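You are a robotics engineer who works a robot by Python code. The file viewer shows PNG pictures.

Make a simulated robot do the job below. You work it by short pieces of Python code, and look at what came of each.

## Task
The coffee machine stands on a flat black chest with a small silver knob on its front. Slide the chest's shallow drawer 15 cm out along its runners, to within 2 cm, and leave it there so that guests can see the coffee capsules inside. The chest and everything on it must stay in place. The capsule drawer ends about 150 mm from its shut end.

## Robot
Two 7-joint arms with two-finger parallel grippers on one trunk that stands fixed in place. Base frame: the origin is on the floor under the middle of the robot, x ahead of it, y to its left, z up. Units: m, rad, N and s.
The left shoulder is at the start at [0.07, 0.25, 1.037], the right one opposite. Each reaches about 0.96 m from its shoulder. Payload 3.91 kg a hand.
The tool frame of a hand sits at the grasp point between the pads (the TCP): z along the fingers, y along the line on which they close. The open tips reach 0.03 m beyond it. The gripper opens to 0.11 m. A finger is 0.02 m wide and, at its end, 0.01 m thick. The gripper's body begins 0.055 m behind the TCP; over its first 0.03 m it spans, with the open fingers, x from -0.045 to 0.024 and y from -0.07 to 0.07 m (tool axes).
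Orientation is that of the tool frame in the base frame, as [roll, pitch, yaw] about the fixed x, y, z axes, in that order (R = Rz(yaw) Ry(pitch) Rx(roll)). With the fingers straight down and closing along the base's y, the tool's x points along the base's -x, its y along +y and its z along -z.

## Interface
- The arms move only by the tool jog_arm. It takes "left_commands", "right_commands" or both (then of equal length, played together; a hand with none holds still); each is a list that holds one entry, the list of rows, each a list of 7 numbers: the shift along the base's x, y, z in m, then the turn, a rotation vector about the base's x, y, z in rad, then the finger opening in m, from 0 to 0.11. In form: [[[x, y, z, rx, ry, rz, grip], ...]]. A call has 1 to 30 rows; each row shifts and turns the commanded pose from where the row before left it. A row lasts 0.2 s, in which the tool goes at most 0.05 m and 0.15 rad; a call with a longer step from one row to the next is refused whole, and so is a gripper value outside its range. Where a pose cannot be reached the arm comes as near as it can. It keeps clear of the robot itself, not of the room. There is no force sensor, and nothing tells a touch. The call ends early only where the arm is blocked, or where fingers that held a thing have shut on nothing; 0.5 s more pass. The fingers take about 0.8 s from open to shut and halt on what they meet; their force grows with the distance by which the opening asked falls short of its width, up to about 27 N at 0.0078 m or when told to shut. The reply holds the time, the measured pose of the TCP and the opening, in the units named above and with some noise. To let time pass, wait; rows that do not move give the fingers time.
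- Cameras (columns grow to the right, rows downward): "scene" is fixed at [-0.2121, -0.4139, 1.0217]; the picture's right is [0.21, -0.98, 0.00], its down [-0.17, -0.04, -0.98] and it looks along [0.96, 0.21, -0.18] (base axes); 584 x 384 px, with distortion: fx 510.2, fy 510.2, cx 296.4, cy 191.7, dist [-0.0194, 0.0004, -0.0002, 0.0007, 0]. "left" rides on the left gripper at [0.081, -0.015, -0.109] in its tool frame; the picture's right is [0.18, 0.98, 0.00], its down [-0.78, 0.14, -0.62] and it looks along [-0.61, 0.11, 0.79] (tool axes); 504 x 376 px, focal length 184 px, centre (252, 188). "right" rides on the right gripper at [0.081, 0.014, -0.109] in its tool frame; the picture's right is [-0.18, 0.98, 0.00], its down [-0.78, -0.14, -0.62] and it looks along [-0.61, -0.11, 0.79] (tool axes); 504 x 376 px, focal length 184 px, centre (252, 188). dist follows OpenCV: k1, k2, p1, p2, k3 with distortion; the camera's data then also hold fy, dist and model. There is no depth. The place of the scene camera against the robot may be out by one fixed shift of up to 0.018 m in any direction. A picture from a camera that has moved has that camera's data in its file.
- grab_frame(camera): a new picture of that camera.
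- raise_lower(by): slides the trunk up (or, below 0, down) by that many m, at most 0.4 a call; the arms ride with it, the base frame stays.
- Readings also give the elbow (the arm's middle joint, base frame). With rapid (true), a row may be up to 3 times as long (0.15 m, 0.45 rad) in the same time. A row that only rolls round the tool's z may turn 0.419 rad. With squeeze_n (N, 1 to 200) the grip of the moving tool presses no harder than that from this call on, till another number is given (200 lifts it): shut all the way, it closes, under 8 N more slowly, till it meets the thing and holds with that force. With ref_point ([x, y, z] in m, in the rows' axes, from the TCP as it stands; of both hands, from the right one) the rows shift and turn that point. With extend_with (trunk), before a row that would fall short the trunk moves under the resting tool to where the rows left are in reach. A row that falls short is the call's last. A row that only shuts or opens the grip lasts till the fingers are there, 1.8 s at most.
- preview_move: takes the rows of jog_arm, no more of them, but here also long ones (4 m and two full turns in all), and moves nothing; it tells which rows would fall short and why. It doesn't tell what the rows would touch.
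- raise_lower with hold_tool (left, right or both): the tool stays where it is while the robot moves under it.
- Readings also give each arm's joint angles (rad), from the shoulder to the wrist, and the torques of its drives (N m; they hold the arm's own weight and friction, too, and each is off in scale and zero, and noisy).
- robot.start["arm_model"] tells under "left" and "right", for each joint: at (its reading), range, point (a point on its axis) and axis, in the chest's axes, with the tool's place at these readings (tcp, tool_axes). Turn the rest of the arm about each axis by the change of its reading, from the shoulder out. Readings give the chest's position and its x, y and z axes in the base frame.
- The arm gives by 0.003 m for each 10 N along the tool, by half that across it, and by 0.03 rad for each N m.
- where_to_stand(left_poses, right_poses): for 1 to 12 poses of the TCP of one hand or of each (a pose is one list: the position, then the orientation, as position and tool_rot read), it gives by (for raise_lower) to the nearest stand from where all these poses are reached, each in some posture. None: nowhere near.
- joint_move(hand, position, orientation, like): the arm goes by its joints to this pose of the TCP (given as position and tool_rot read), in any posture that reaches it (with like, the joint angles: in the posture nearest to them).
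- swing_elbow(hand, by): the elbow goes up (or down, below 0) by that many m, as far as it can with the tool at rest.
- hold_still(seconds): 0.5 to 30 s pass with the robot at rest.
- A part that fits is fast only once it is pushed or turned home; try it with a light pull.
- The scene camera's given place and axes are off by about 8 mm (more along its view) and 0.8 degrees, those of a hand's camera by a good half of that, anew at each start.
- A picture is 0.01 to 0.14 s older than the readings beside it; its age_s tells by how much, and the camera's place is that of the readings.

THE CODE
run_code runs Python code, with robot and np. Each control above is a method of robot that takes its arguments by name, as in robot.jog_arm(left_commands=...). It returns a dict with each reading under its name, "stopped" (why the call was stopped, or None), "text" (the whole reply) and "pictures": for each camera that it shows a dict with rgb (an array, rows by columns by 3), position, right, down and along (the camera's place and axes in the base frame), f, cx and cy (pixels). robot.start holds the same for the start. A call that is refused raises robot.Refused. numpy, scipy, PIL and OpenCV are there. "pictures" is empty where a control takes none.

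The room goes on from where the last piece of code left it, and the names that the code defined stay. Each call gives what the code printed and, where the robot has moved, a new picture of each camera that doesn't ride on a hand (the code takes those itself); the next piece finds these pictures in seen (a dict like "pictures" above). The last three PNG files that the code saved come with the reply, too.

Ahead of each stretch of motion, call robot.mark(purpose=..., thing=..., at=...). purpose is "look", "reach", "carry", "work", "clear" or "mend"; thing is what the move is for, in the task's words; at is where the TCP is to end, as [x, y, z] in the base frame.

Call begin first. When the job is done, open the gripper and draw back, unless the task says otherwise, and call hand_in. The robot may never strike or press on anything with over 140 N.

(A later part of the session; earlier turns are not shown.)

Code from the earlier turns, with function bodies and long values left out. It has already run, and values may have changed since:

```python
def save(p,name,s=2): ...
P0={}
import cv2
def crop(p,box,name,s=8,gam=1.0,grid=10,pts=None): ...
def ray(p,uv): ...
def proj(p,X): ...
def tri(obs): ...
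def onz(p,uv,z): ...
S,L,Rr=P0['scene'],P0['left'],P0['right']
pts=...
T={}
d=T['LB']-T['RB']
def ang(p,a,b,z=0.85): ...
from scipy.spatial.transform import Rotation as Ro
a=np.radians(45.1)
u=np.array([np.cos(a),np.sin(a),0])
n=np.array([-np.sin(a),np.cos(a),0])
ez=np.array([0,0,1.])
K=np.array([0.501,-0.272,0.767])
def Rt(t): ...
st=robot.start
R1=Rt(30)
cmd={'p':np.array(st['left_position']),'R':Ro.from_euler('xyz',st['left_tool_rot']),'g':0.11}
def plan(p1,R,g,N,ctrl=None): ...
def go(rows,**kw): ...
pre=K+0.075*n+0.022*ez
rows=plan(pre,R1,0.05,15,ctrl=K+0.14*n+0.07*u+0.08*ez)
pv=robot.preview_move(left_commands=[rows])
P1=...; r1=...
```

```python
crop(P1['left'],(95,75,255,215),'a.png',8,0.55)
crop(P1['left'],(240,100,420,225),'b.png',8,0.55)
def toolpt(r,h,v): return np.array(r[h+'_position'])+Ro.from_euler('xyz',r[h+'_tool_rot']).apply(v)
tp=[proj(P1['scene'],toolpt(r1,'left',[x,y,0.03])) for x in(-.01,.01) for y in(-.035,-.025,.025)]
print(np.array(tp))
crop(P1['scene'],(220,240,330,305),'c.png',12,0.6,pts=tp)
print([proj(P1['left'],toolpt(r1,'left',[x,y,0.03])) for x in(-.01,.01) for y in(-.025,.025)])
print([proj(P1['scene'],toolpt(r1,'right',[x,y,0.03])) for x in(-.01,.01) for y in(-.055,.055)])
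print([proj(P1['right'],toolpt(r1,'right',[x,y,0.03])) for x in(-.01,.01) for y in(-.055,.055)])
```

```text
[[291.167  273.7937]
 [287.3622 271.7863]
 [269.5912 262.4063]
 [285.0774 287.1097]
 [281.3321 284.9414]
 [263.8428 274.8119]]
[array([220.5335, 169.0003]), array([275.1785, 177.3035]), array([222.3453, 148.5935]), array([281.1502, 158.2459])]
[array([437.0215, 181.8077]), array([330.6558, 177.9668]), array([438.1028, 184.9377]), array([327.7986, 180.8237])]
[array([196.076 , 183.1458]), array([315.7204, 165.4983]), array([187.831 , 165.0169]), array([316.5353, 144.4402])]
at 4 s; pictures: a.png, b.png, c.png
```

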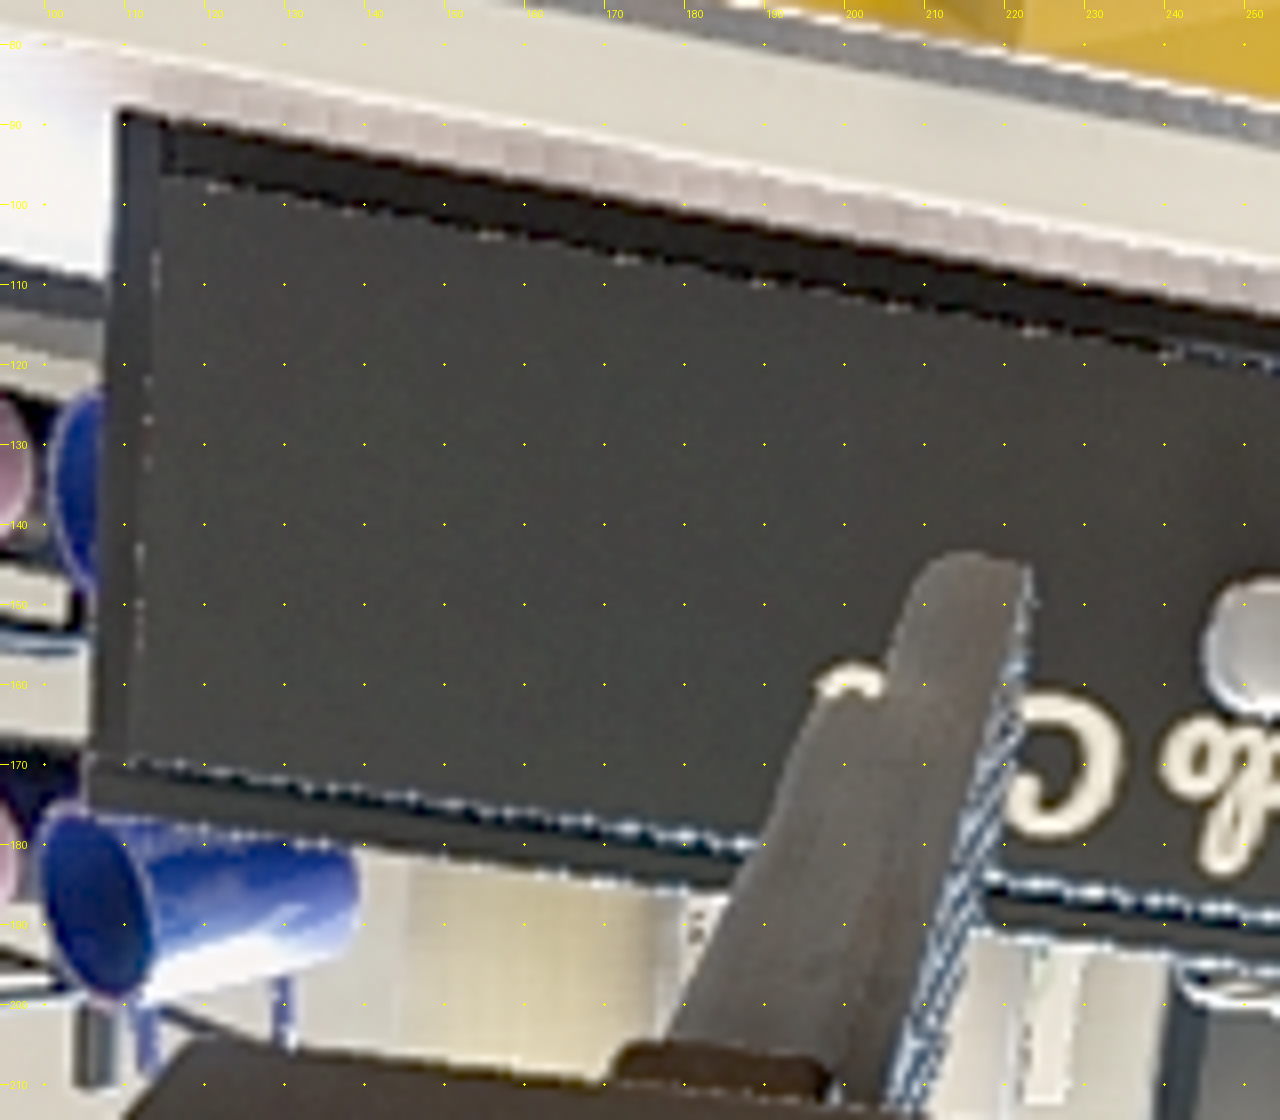

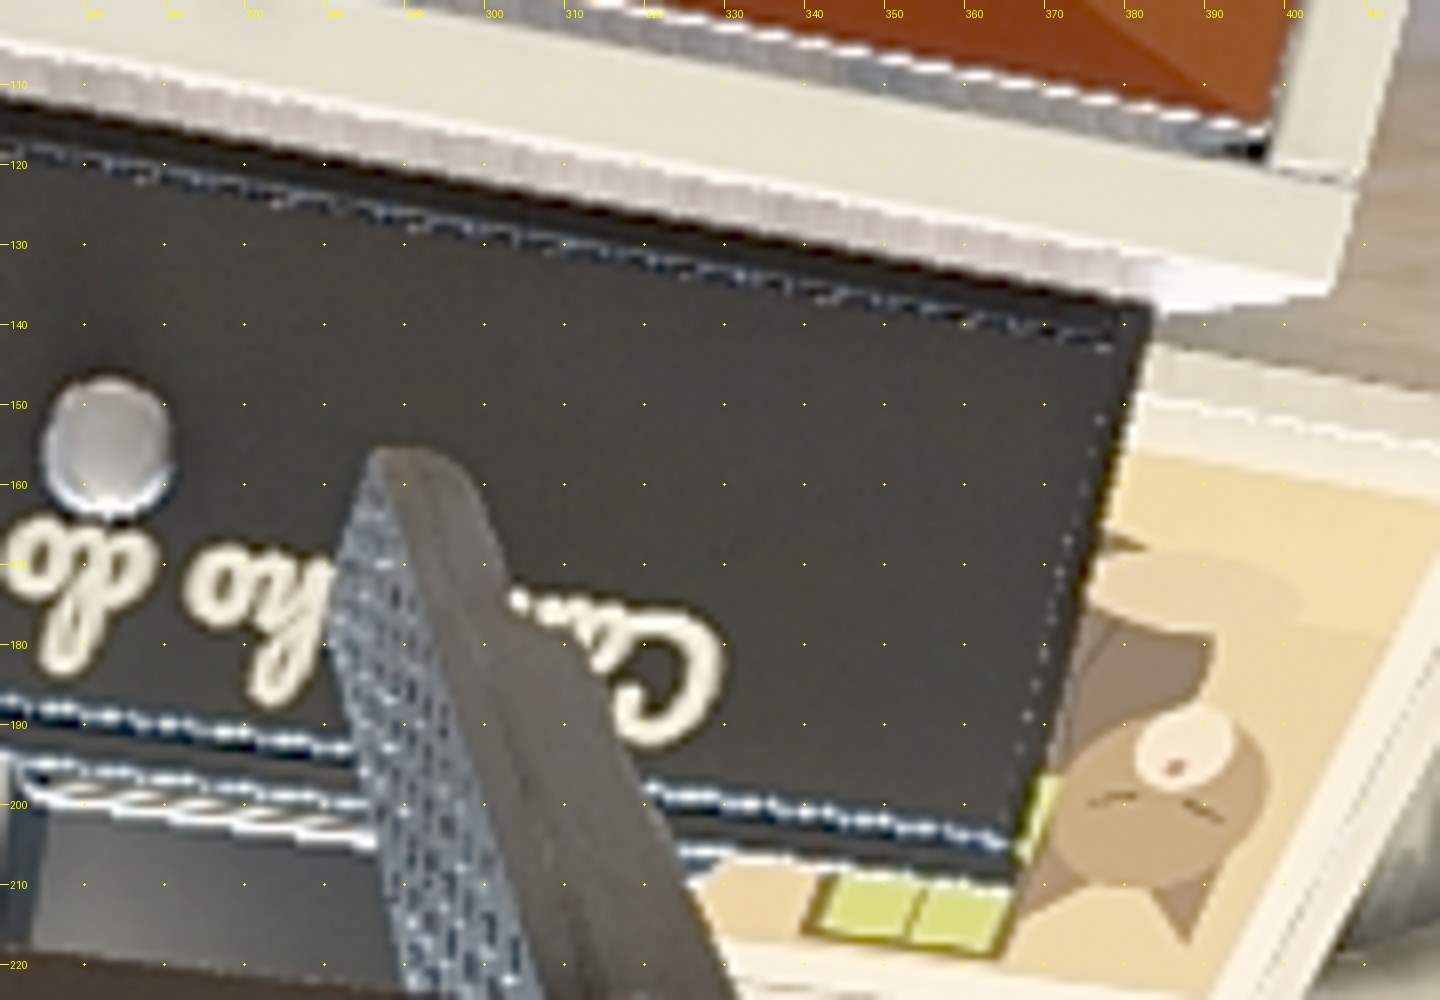

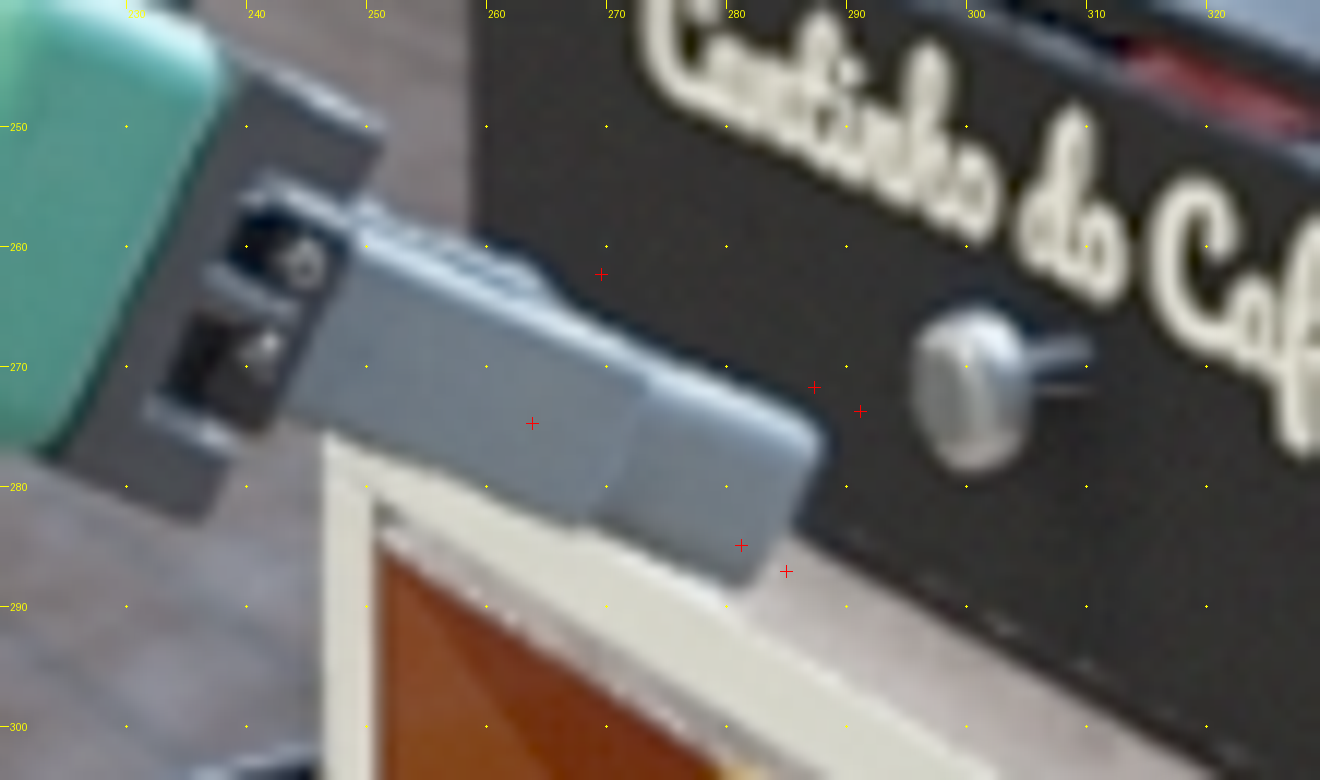

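```python
from scipy.optimize import least_squares
def adj(p,d):
    M=np.c_[p['right'],p['down'],p['along']]; q=dict(p); q['position']=p['position']+M@d[:3]
    M2=M@Ro.from_rotvec(d[3:]).as_matrix(); q['right'],q['down'],q['along']=M2.T; return q
L1=P1['left']
def model(x):
    c=x[18:21]; a=x[21]; W,H,kn,kz,ku=x[22:27]
    u=np.array([np.cos(a),np.sin(a),0]); n=np.array([-np.sin(a),np.cos(a),0])
    return {'RB':c-u*W/2,'LB':c+u*W/2,'RT':c-u*W/2+H*ez,'LT':c+u*W/2+H*ez,'knob':c+kn*n+kz*ez+ku*u,'stem':c+kz*ez+ku*u,'cab':x[27:30],
      'RTb':c-u*W/2+H*ez-x[30]*n,'RBb':c-u*W/2-x[31]*n,'LTb':c+u*W/2+H*ez-x[32]*n,'LBb':c+u*W/2-x[33]*n,'RBs':c-u*W/2-x[34]*n},u,n
obs=[]
for k,o in pts.items():
    for p,uv in o: obs.append((k,0 if p is S else 1 if p is L else 2,p,uv))
for k,uv in {'RB':(109.2,87.8),'RT':(105.2,175.6),'LB':(384,137.2),'LT':(366,210.3),'knob':(253,155.3),'cab':(406.3,135.8)}.items(): obs.append((k,1,L1,uv))
obs+=[('RTb',2,Rr,(218,210)),('RBb',2,Rr,(201,212)),('LTb',1,L,(99,99)),('LBb',1,L,(121,99)),('RBs',0,S,(511.5,299.5))]
known=[(0,S,toolpt(r1,'left',[-.01,-.035,.03]),(288.5,276),1.2),(0,S,toolpt(r1,'left',[.01,-.035,.03]),(282,289.3),1.2),(0,S,toolpt(r1,'left',[-.01,.0263,.03]),(265.7,263.5),1.5),
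(1,L1,toolpt(r1,'left',[.01,-.0263,.03]),(223.5,145.5),1.2),(1,L1,toolpt(r1,'left',[.01,.0263,.03]),(285.5,156.2),1.2),(1,L1,toolpt(r1,'left',[-.01,.0263,.03]),(279.8,176),1.5),
(0,S,toolpt(st,'right',[.01,-.0563,.03]),(437.5,190),2),(0,S,toolpt(st,'right',[.01,.0563,.03]),(325.5,185.5),2),
(2,Rr,toolpt(st,'right',[.01,-.0563,.03]),(176.8,159),1.5),(2,Rr,toolpt(st,'right',[-.01,-.0563,.03]),(185.3,176),1.5),(2,Rr,toolpt(st,'right',[.01,.0563,.03]),(308.5,137),1.5),
(1,L,toolpt(st,'left',[.01,-.0563,.03]),(184,139.5),1.5),(1,L,toolpt(st,'left',[.01,.0563,.03]),(321.5,161),1.5),(1,L,toolpt(st,'left',[-.01,.0563,.03]),(312,180),1.5)]
def res(x):
    m,_,_=model(x); r=[]
    for k,ci,p,uv in obs: r+=list((proj(adj(p,x[6*ci:6*ci+6]),m[k])-uv)/0.7)
    for ci,p,X,uv,s in known: r+=list((proj(adj(p,x[6*ci:6*ci+6]),X)-uv)/s)
    r+=list(x[:3]/0.01)+list(x[3:6]/0.012)+list(x[6:9]/0.003)+list(x[9:12]/0.007)+list(x[12:15]/0.003)+list(x[15:18]/0.007)+[x[26]/0.002]
    return np.array(r)
x0=np.r_[np.zeros(18),0.513,-0.286,0.723,0.787,0.335,0.095,0.017,0.045,0,T['cab'],0.1,0.1,0.1,0.1,0.2]
sol=least_squares(res,x0,x_scale=0.01);x=sol.x
sd=np.sqrt(np.diag(np.linalg.inv(sol.jac.T@sol.jac)))
print(x[:18].reshape(3,6));print(x[18:27],np.degrees(x[21]));print(sd[18:27]);print(np.round(sol.fun,1))
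m,u2,n2=model(x);print(m['knob'],m['stem'],(m['knob']-K)@n,(m['knob']-K)@u)
print('diam',16.3/183.8*((m['knob']-L1['position'])@L1['along']))
```

```text
[[-0.0017 -0.0079  0.0019 -0.0082  0.0081 -0.0064]
 [-0.0019 -0.0007  0.0056 -0.01   -0.0016  0.0067]
 [ 0.0072  0.0047  0.0022 -0.0021  0.0018 -0.0021]]
[ 0.5202 -0.2866  0.72    0.7898  0.3311  0.0975  0.02    0.0482  0.0023] 45.2509070286506
[0.0007 0.0007 0.0007 0.004  0.001  0.0007 0.0012 0.0007 0.0008]
[ 0.9 -0.6  0.2 -0.6 -1.7  1.4  0.2 -0.6 -0.1  1.2  1.2 -0.1 -0.   0.2
  0.6 -0.5  0.4 -0.3  0.  -0.5  2.8 -0.1 -1.8  0.6 -0.9 -0.3 -0.7  0.3
 -0.8  0.4  0.   0.3 -0.6  0.7 -0.6  0.7  1.5  0.1 -0.1 -0.4  0.4  0.4
  0.6  0.4  0.   0.   0.1  0.1 -0.3 -0.7 -0.6 -0.5 -0.4 -0.5 -0.  -0.1
 -1.3  0.4  0.6 -0.  -0.  -0.  -0.2 -0.2 -0.7 -0.5 -0.  -0.1  0.4  1.1
  0.9  0.2 -0.1 -1.2 -0.4 -0.8  0.  -0.8 -0.2 -0.8  0.2 -0.7  0.7 -0.5
 -0.6 -0.2  1.9 -1.4 -0.2  1.   2.4  1.6  0.7 -0.3  0.3 -0.3  1.1]
[ 0.5076 -0.2709  0.7683] [ 0.5218 -0.2849  0.7683] -0.003915384853226599 0.005461485203605104
diam 0.018807468510995018
at 4 s; pictures: none, as the robot has not moved
```

```python
K=m['knob']-0.0005*u2; u,n=u2,n2; xc=x.copy()
R1=Rt(30); tz=R1.as_matrix()[:,2]
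G=K-0.019*tz
off=np.array(r1['left_position'])-cmd['p'];print(off)
robot.mark(purpose='reach',thing='silver knob of the drawer',at=[float(v) for v in G])
r2=go(plan(G-0.7*off,R1,0.038,6))
P2={c:robot.grab_frame(camera=c)['pictures'][c] for c in ['scene','left','right']}
print(G)
crop(P2['left'],(190,110,320,220),'a.png',9,0.55,pts=[proj(adj(P2['left'],xc[6:12]),K)])
crop(P2['scene'],(250,230,360,305),'b.png',11,0.6)
crop(P2['right'],(280,140,400,220),'c.png',10,0.7)
```

```text
[-0.0001  0.0006  0.0016]
None time: 5.7
left_position: [0.4952, -0.2593, 0.7767]
left_tool_rot: [-3.129, 1.048, 2.367]
left_opening: 0.038
left_joint angles: [1.285, -0.028, -1.752, 1.756, 0.223, -1.058, 1.398]
left_joint torques: [29.59, -5.77, 10.85, 1.23, -1.13, 0.38, 0.03]
left_elbow: [0.4492, 0.2224, 0.9229]
right_position: [0.3122, -0.3909, 0.969]
right_tool_rot: [3.14, -0.001, -3.141]
right_opening: 0.1101
right_joint angles: [0.405, 2.098, -0.197, 2.44, 2.077, -1.365, 0.653]
right_joint torques: [4.56, 13.4, 5.78, -4.54, 0.02, 0.09, -0.05]
right_elbow: [0.0087, -0.5979, 1.2261]
left joints allow a turn about the tool's z of: [1.92, -2.269]
trunk travel left (down, up): [-0.472, 0.468]
chest position: [0.0025, -0.0014, 1.0375]
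chest axes: [[1.0, 0.0001, -0.0023], [-0.0001, 1.0, 0.0016], [0.0023, -0.0016, 1.0]]
[ 0.4956 -0.2597  0.7778]
at 6 s; pictures: scene, a.png, b.png, c.png
```

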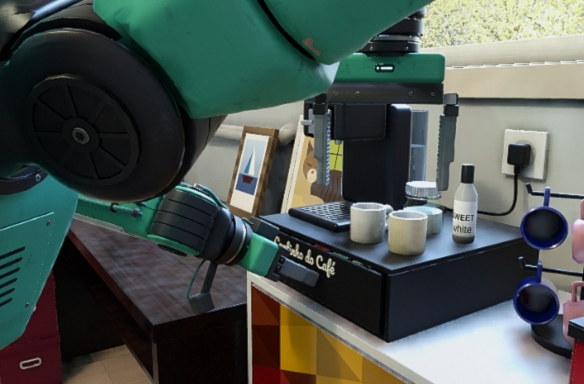

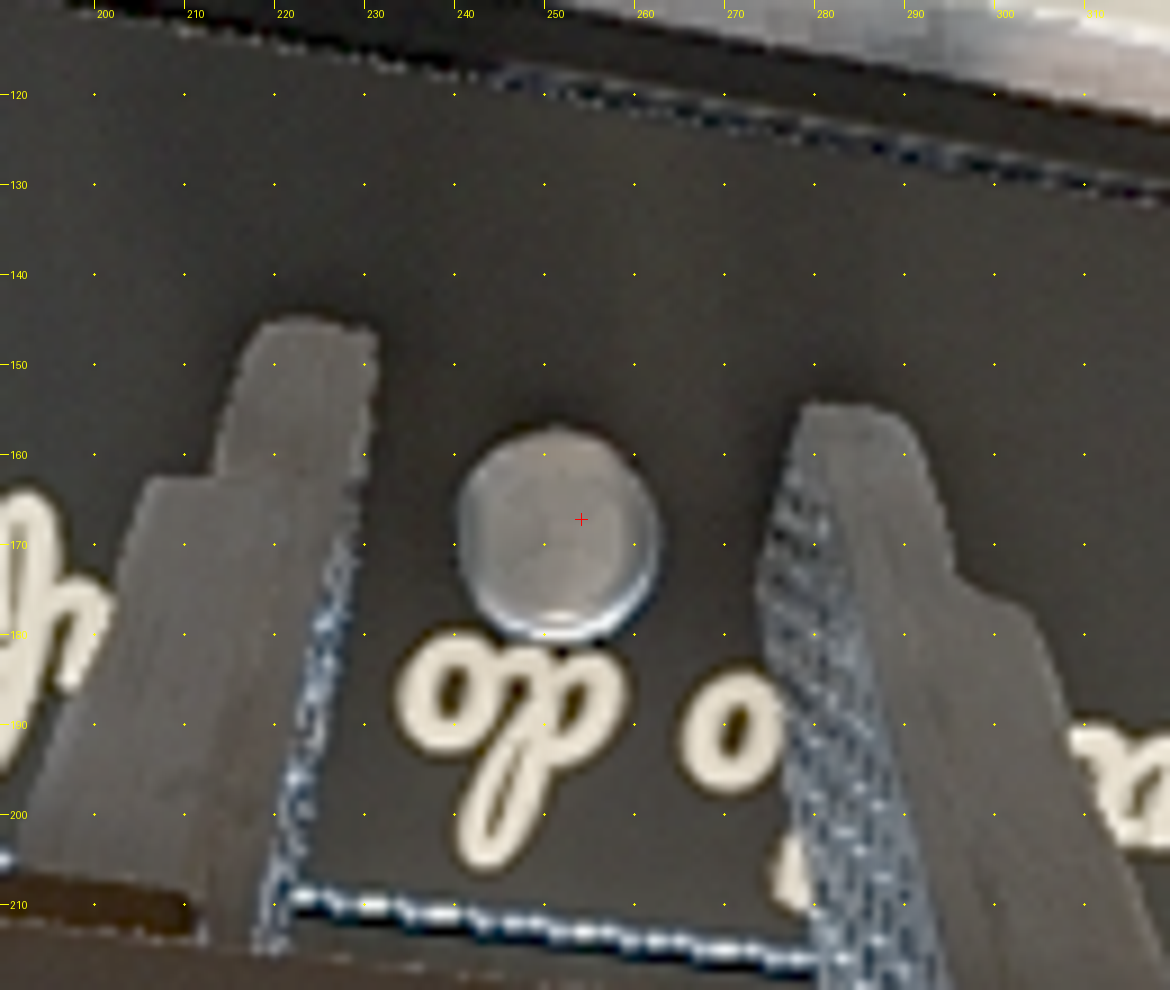

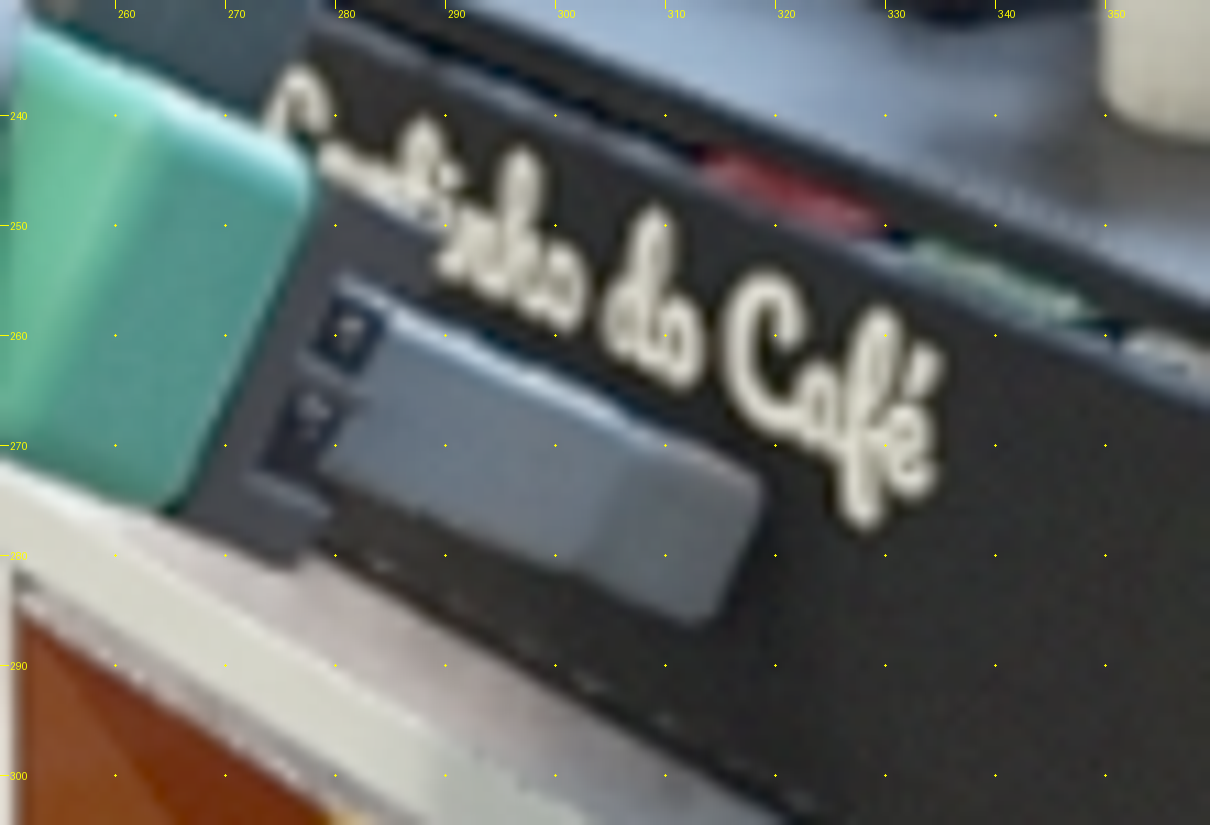

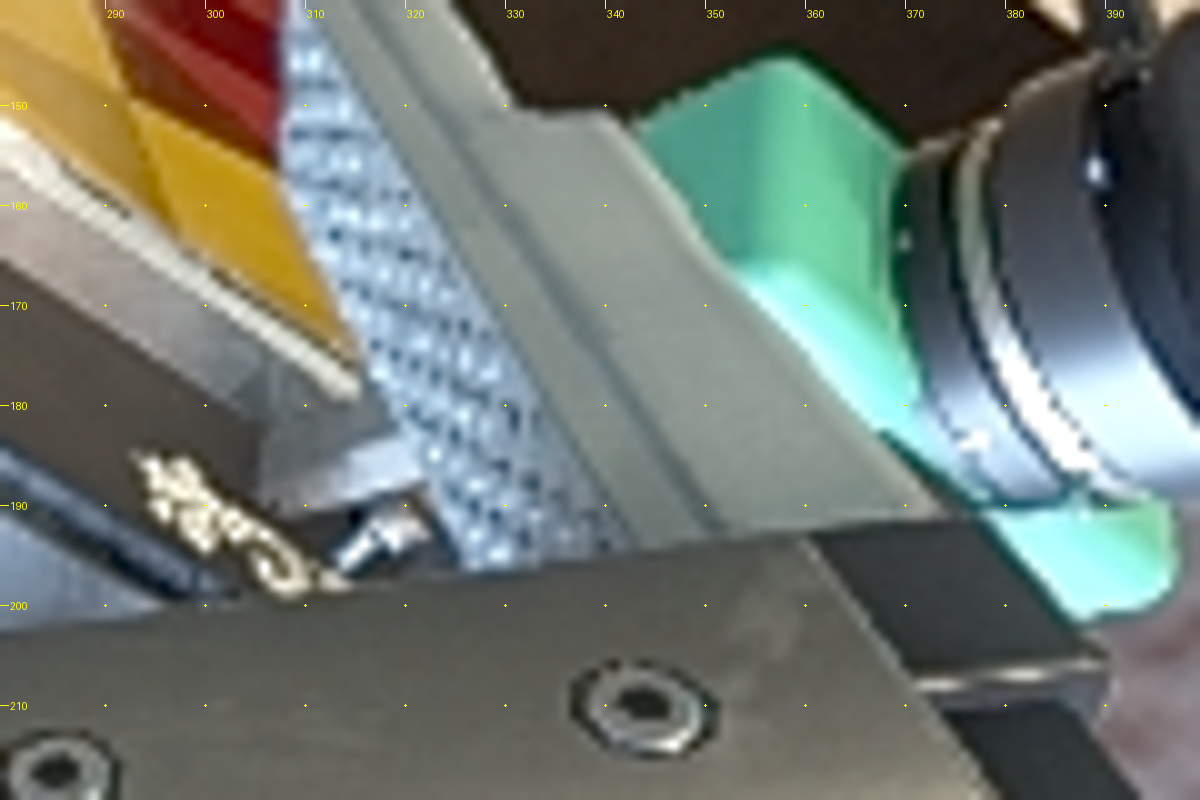

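```python
r3=go([[0,0,0,0,0,0,0.0]])
grip_p=np.array(r3['left_position']); grip_cmd=cmd['p'].copy()
P3={c:robot.grab_frame(camera=c)['pictures'][c] for c in ['scene','left','right']}
if 0.013<r3['left_opening']<0.023:
    robot.mark(purpose='work',thing="the chest's shallow drawer",at=[float(v) for v in grip_p+0.15*n])
    r4=go(plan(grip_cmd+0.05*n,R1,0.0,7))
    P4={c:robot.grab_frame(camera=c)['pictures'][c] for c in ['scene','left','right']}
    crop(P4['left'],(190,110,320,220),'a.png',7,0.55)
    crop(P4['scene'],(190,150,540,360),'b.png',4,0.6,grid=20,pts=[(389.5,270.3),(388,341.8),(258.7,215.7)])
    crop(P4['right'],(200,90,400,220),'c.png',6,0.7,pts=[(249.3,172.3),(249.8,147)])
```

```text
None time: 6.2
left_position: [0.4932, -0.26, 0.7778]
left_tool_rot: [-3.127, 1.047, 2.363]
left_opening: 0.0172
left_joint angles: [1.285, -0.03, -1.751, 1.758, 0.227, -1.054, 1.396]
left_joint torques: [30.21, -2.96, 10.24, 1.08, -1.13, 0.03, 0.03]
left_elbow: [0.4492, 0.2224, 0.9229]
right_position: [0.3122, -0.3917, 0.9687]
right_tool_rot: [3.138, -0.001, 3.14]
right_opening: 0.1101
right_joint angles: [0.405, 2.098, -0.199, 2.438, 2.075, -1.365, 0.653]
right_joint torques: [3.72, 13.08, 6.24, -4.31, 0.11, 0.1, 0.04]
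right_elbow: [0.0087, -0.5979, 1.2261]
left joints allow a turn about the tool's z of: [1.92, -2.269]
trunk travel left (down, up): [-0.472, 0.468]
chest position: [0.0024, -0.0019, 1.0375]
chest axes: [[1.0, -0.0002, -0.0022], [0.0002, 1.0, 0.002], [0.0022, -0.002, 1.0]]
None time: 8.1
left_position: [0.4587, -0.2256, 0.778]
left_tool_rot: [-3.128, 1.048, 2.367]
left_opening: 0.0172
left_joint angles: [1.267, 0.038, -1.772, 1.918, 0.173, -1.148, 1.431]
left_joint torques: [28.19, -0.01, 8.88, 2.12, -0.77, -0.55, 0.05]
left_elbow: [0.4509, 0.2467, 0.9131]
right_position: [0.3125, -0.3916, 0.9687]
right_tool_rot: [3.138, -0.001, 3.14]
right_opening: 0.1101
right_joint angles: [0.403, 2.098, -0.195, 2.438, 2.075, -1.365, 0.654]
right_joint torques: [4.39, 13.63, 6.03, -4.05, 0.05, 0.13, 0.01]
right_elbow: [0.0087, -0.5979, 1.2261]
left joints allow a turn about the tool's z of: [2.094, -2.443]
trunk travel left (down, up): [-0.472, 0.468]
chest position: [0.0009, -0.0017, 1.0378]
chest axes: [[1.0, 0.0, -0.0023], [0.0, 1.0, 0.0024], [0.0023, -0.0024, 1.0]]
at 8 s; pictures: scene, a.png, b.png, c.png
```

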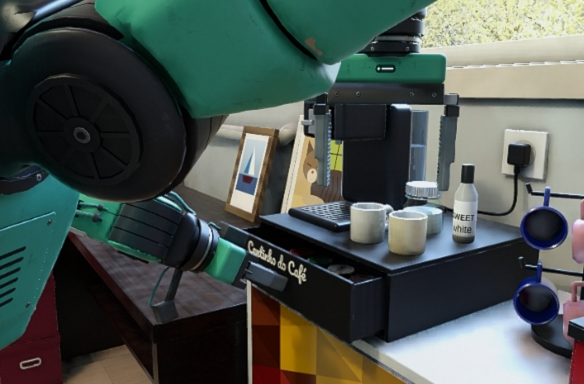

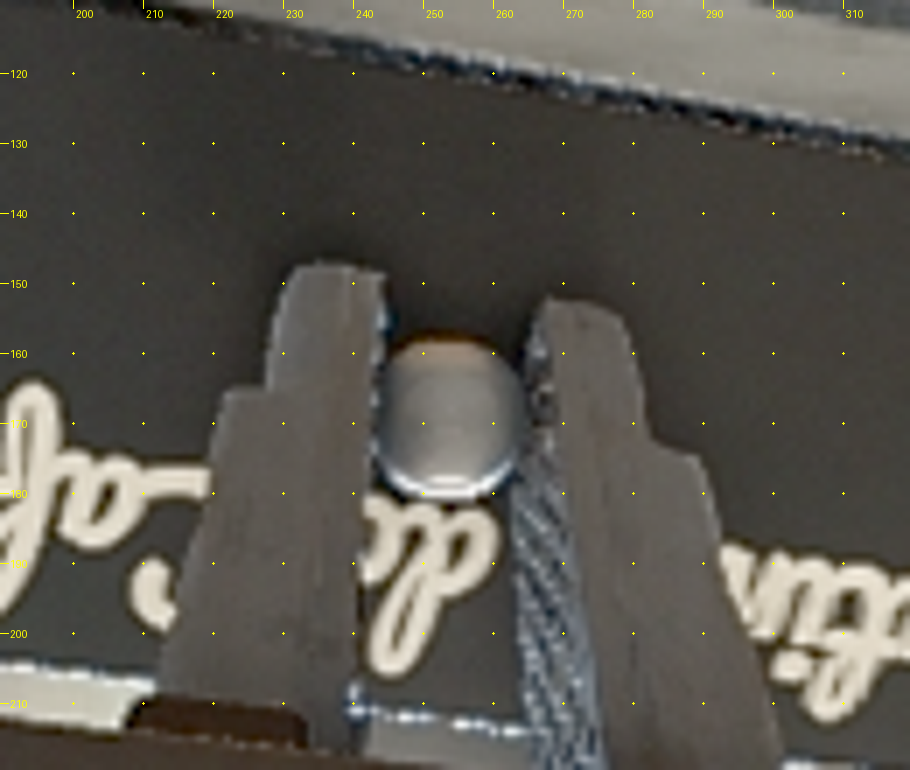

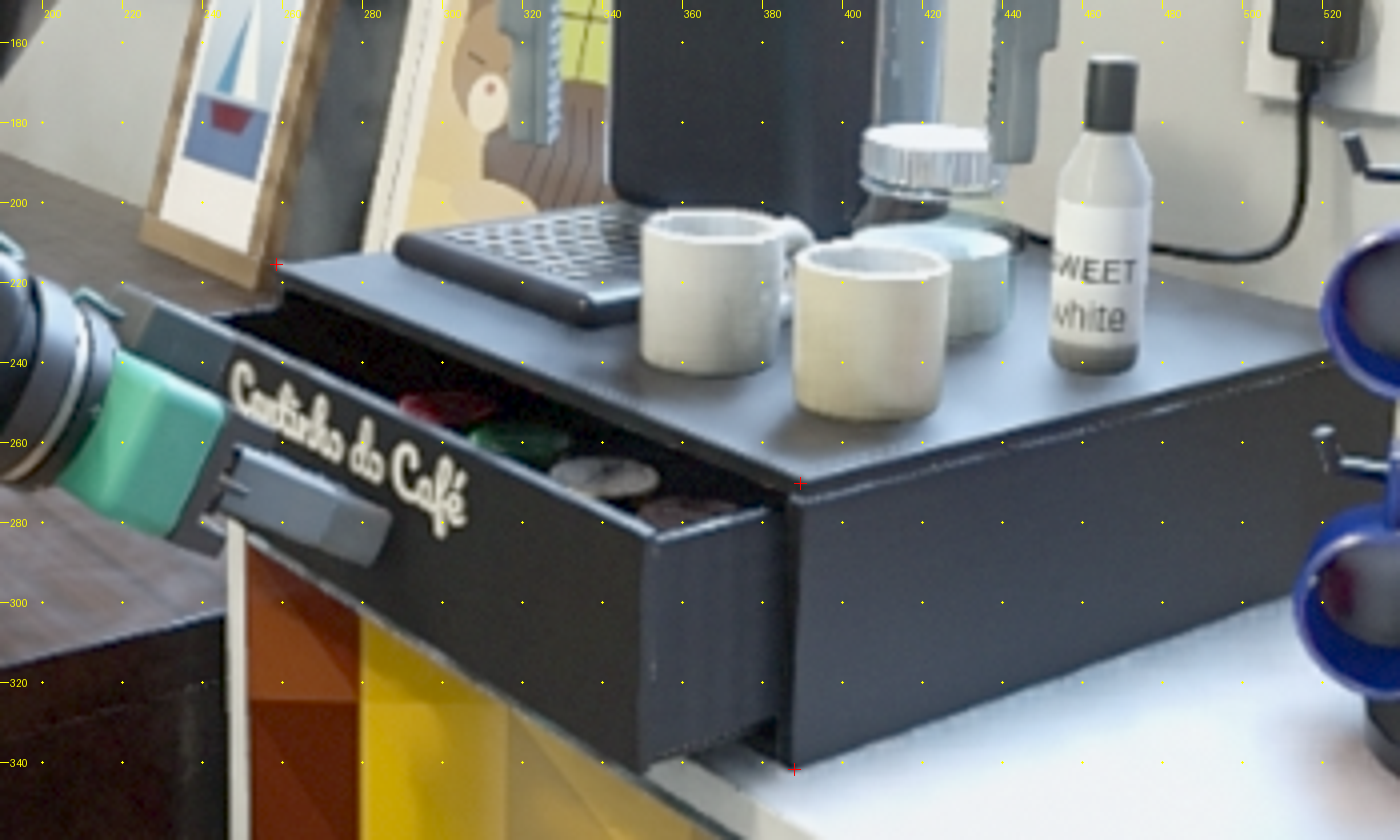

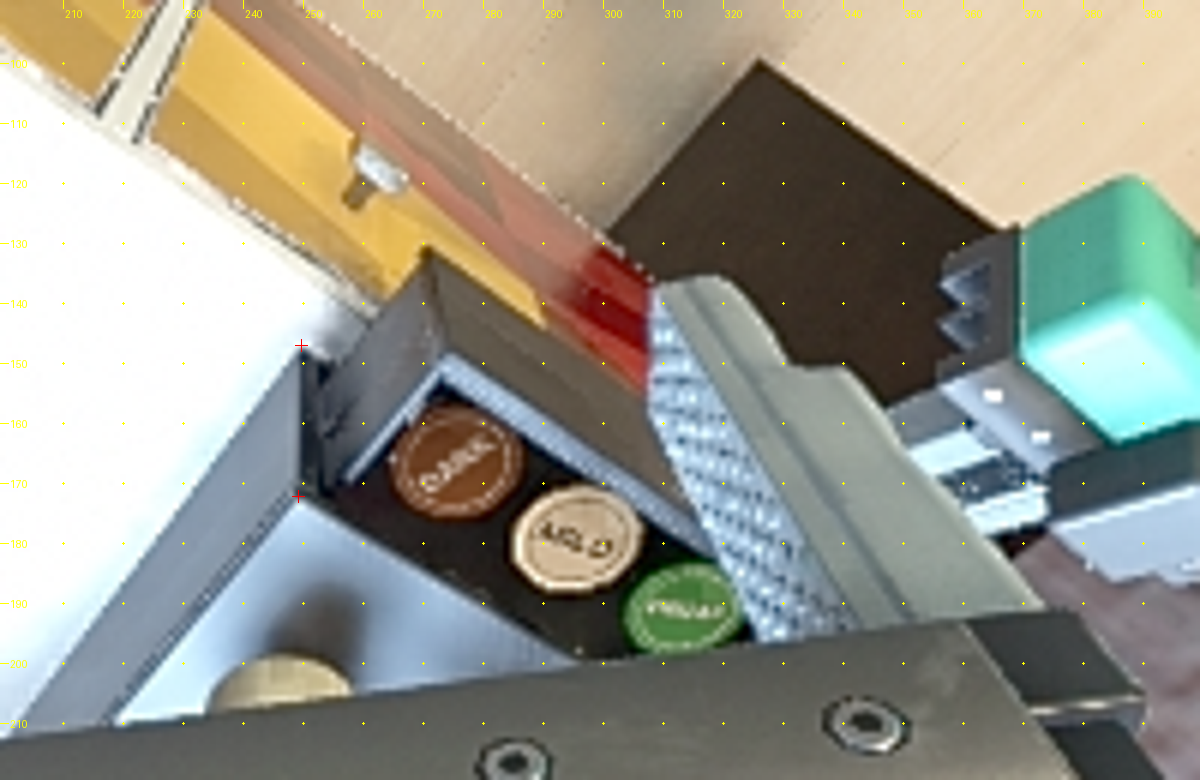

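```python
rows=plan(grip_cmd+0.150*n-0.001*u+0.0005*ez,R1,0.0,11)
pv=robot.preview_move(left_commands=[rows+[[*map(float,0.06*n+0.04*ez),0,0,0,0.05]]]);print(pv['text'])
if 'every row is in reach' in pv['text']:
    r5=go(rows)
    d=np.array(r5['left_position'])-grip_p;print('pulled',d@n,d@u,d[2])
    P5={c:robot.grab_frame(camera=c)['pictures'][c] for c in ['scene','left','right']}
    crop(P5['left'],(190,110,320,220),'a.png',7,0.55)
    crop(P5['scene'],(150,170,430,370),'b.png',5,0.6,grid=10,pts=[(389.5,270.3),(388,341.8),(258.7,215.7)])
    crop(P5['right'],(220,60,420,220),'c.png',6,0.7,pts=[(249.3,172.3),(249.8,147)])
```

```text
every row is in reach
None time: 10.5
left_position: [0.3879, -0.1535, 0.7783]
left_tool_rot: [-3.129, 1.045, 2.365]
left_opening: 0.0172
left_joint angles: [1.222, 0.15, -1.829, 2.203, 0.07, -1.337, 1.478]
left_joint torques: [24.02, -4.67, 8.23, 3.39, -0.99, 0.3, 0.0]
left_elbow: [0.4434, 0.289, 0.8954]
right_position: [0.3126, -0.3914, 0.9689]
right_tool_rot: [3.138, -0.001, 3.14]
right_opening: 0.1101
right_joint angles: [0.407, 2.098, -0.201, 2.438, 2.077, -1.365, 0.653]
right_joint torques: [3.72, 12.84, 5.97, -4.02, -0.03, 0.17, 0.01]
right_elbow: [0.0087, -0.5979, 1.2261]
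left joints allow a turn about the tool's z of: [2.269, -2.967]
trunk travel left (down, up): [-0.472, 0.468]
chest position: [0.0036, -0.0029, 1.0367]
chest axes: [[1.0, 0.0, -0.0027], [0.0, 1.0, 0.0017], [0.0027, -0.0017, 1.0]]
pulled 0.1497600644114375 0.001504362815976236 0.0004999999999999449
at 11 s; pictures: scene, a.png, b.png, c.png
```

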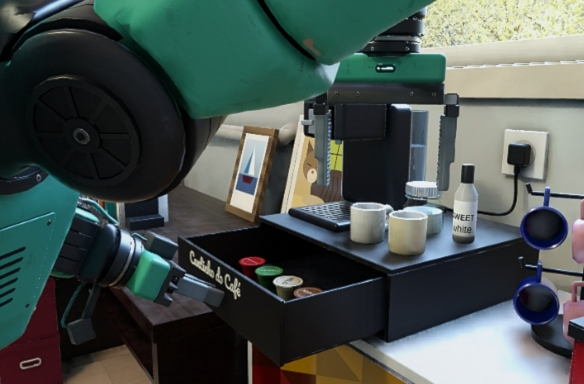

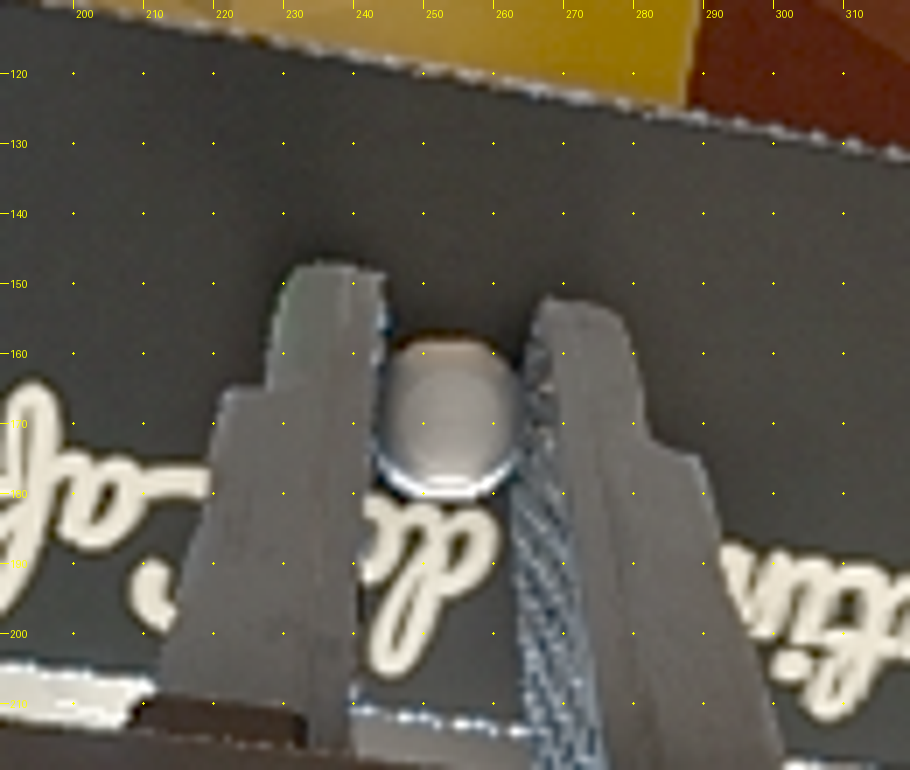

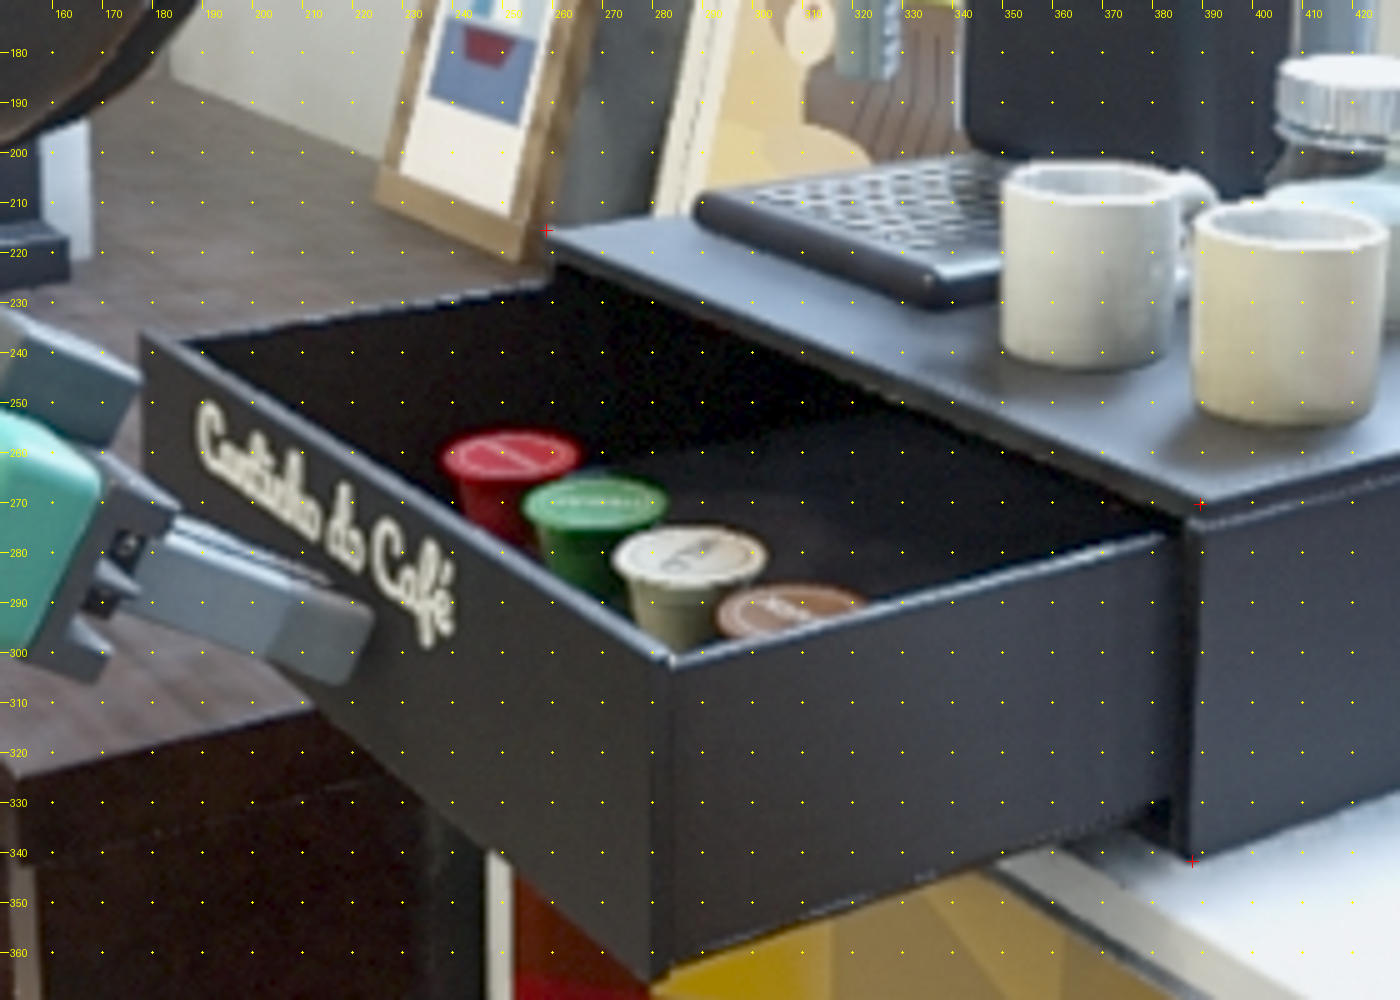

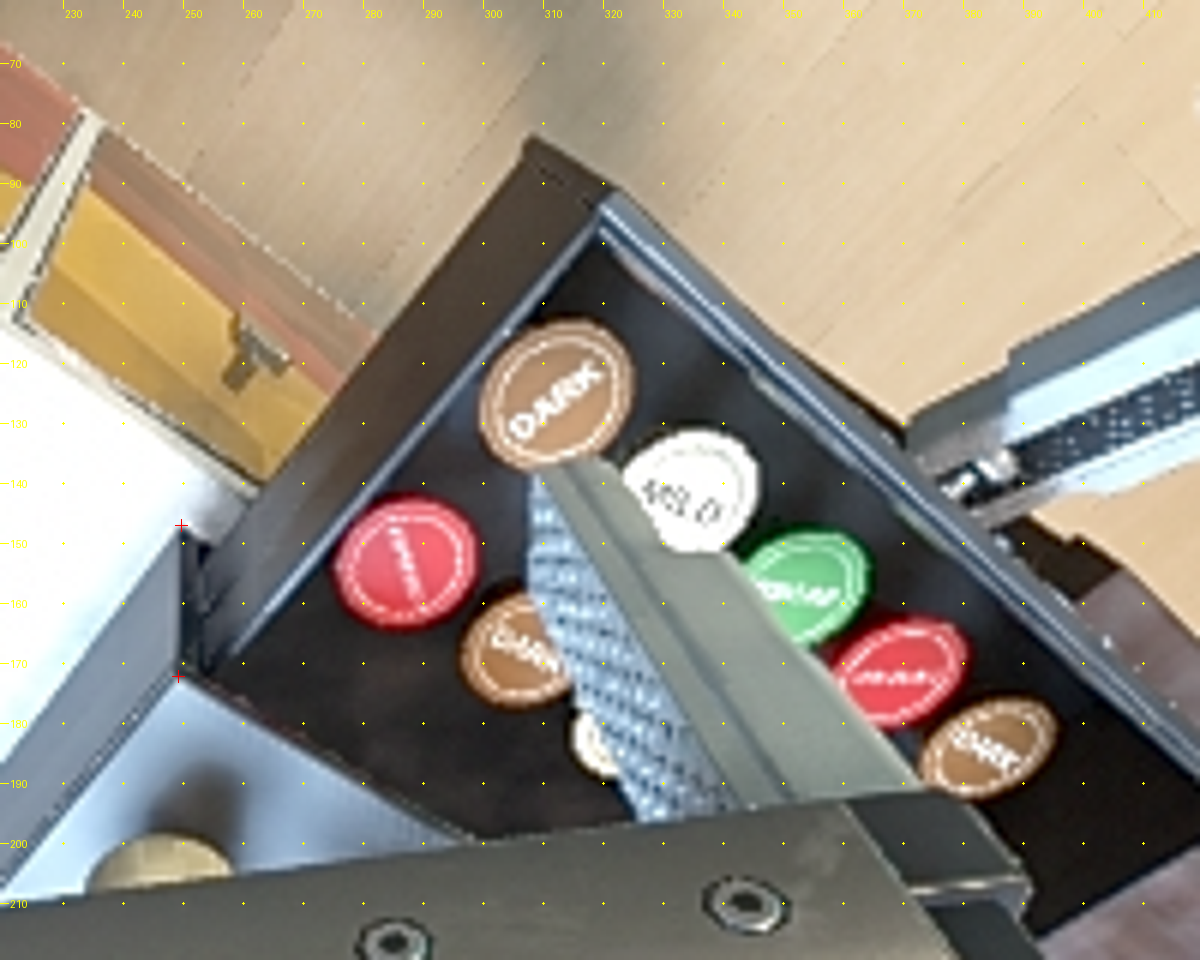

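```python
p=cmd['p'].copy(); end=p+0.07*n+0.06*ez+0.035*u
g_old=cmd['g'];cmd['g']=0.05
rows=[[0,0,0,0,0,0,0.05]]+plan(end,R1,0.08,7,ctrl=p+0.045*n+0.026*ez)
pv=robot.preview_move(left_commands=[rows]);print(pv['text'])
if 'every row is in reach' in pv['text']:
    robot.mark(purpose='clear',thing='silver knob of the drawer',at=[float(v) for v in end])
    r6=go(rows)
    P6={c:robot.grab_frame(camera=c)['pictures'][c] for c in ['scene','left','right']}
    Sa=adj(P6['scene'],xc[:6])
    ks=[proj(Sa,m['knob']+d*n) for d in (0.13,0.15,0.17)];print(ks)
    crop(P6['scene'],(150,170,430,370),'b.png',5,0.6,grid=10,pts=[(389.5,270.3),(388,341.8),(258.7,215.7)]+ks)
    save(P6['left'],'a.png',2)
    df=np.abs(P6['scene']['rgb'].astype(int)-P0['scene']['rgb'].astype(int))
    save({'rgb':np.clip(df*3,0,255)},'c.png',2)
```

```text
every row is in reach
None time: 12.7
left_position: [0.362, -0.08, 0.8369]
left_tool_rot: [-3.132, 1.046, 2.362]
left_opening: 0.0785
left_joint angles: [1.311, 0.302, -1.782, 2.468, 0.152, -1.433, 1.471]
left_joint torques: [24.58, -1.78, 7.27, 1.98, -0.84, 0.18, 0.1]
left_elbow: [0.4453, 0.3535, 0.9358]
right_position: [0.3126, -0.3914, 0.9687]
right_tool_rot: [3.138, -0.001, 3.14]
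right_opening: 0.1101
right_joint angles: [0.407, 2.098, -0.201, 2.438, 2.075, -1.365, 0.651]
right_joint torques: [4.57, 13.35, 6.15, -4.02, 0.06, 0.08, 0.0]
right_elbow: [0.0087, -0.5979, 1.2261]
left joints allow a turn about the tool's z of: [2.618, -2.967]
trunk travel left (down, up): [-0.472, 0.468]
chest position: [0.0032, -0.0025, 1.0368]
chest axes: [[1.0, 0.0, -0.0023], [0.0, 1.0, 0.0013], [0.0023, -0.0013, 1.0]]
[array([221.6457, 289.021 ]), array([208.0785, 291.9731]), array([194.0846, 295.0156])]
at 13 s; pictures: scene, b.png, a.png, c.png
```

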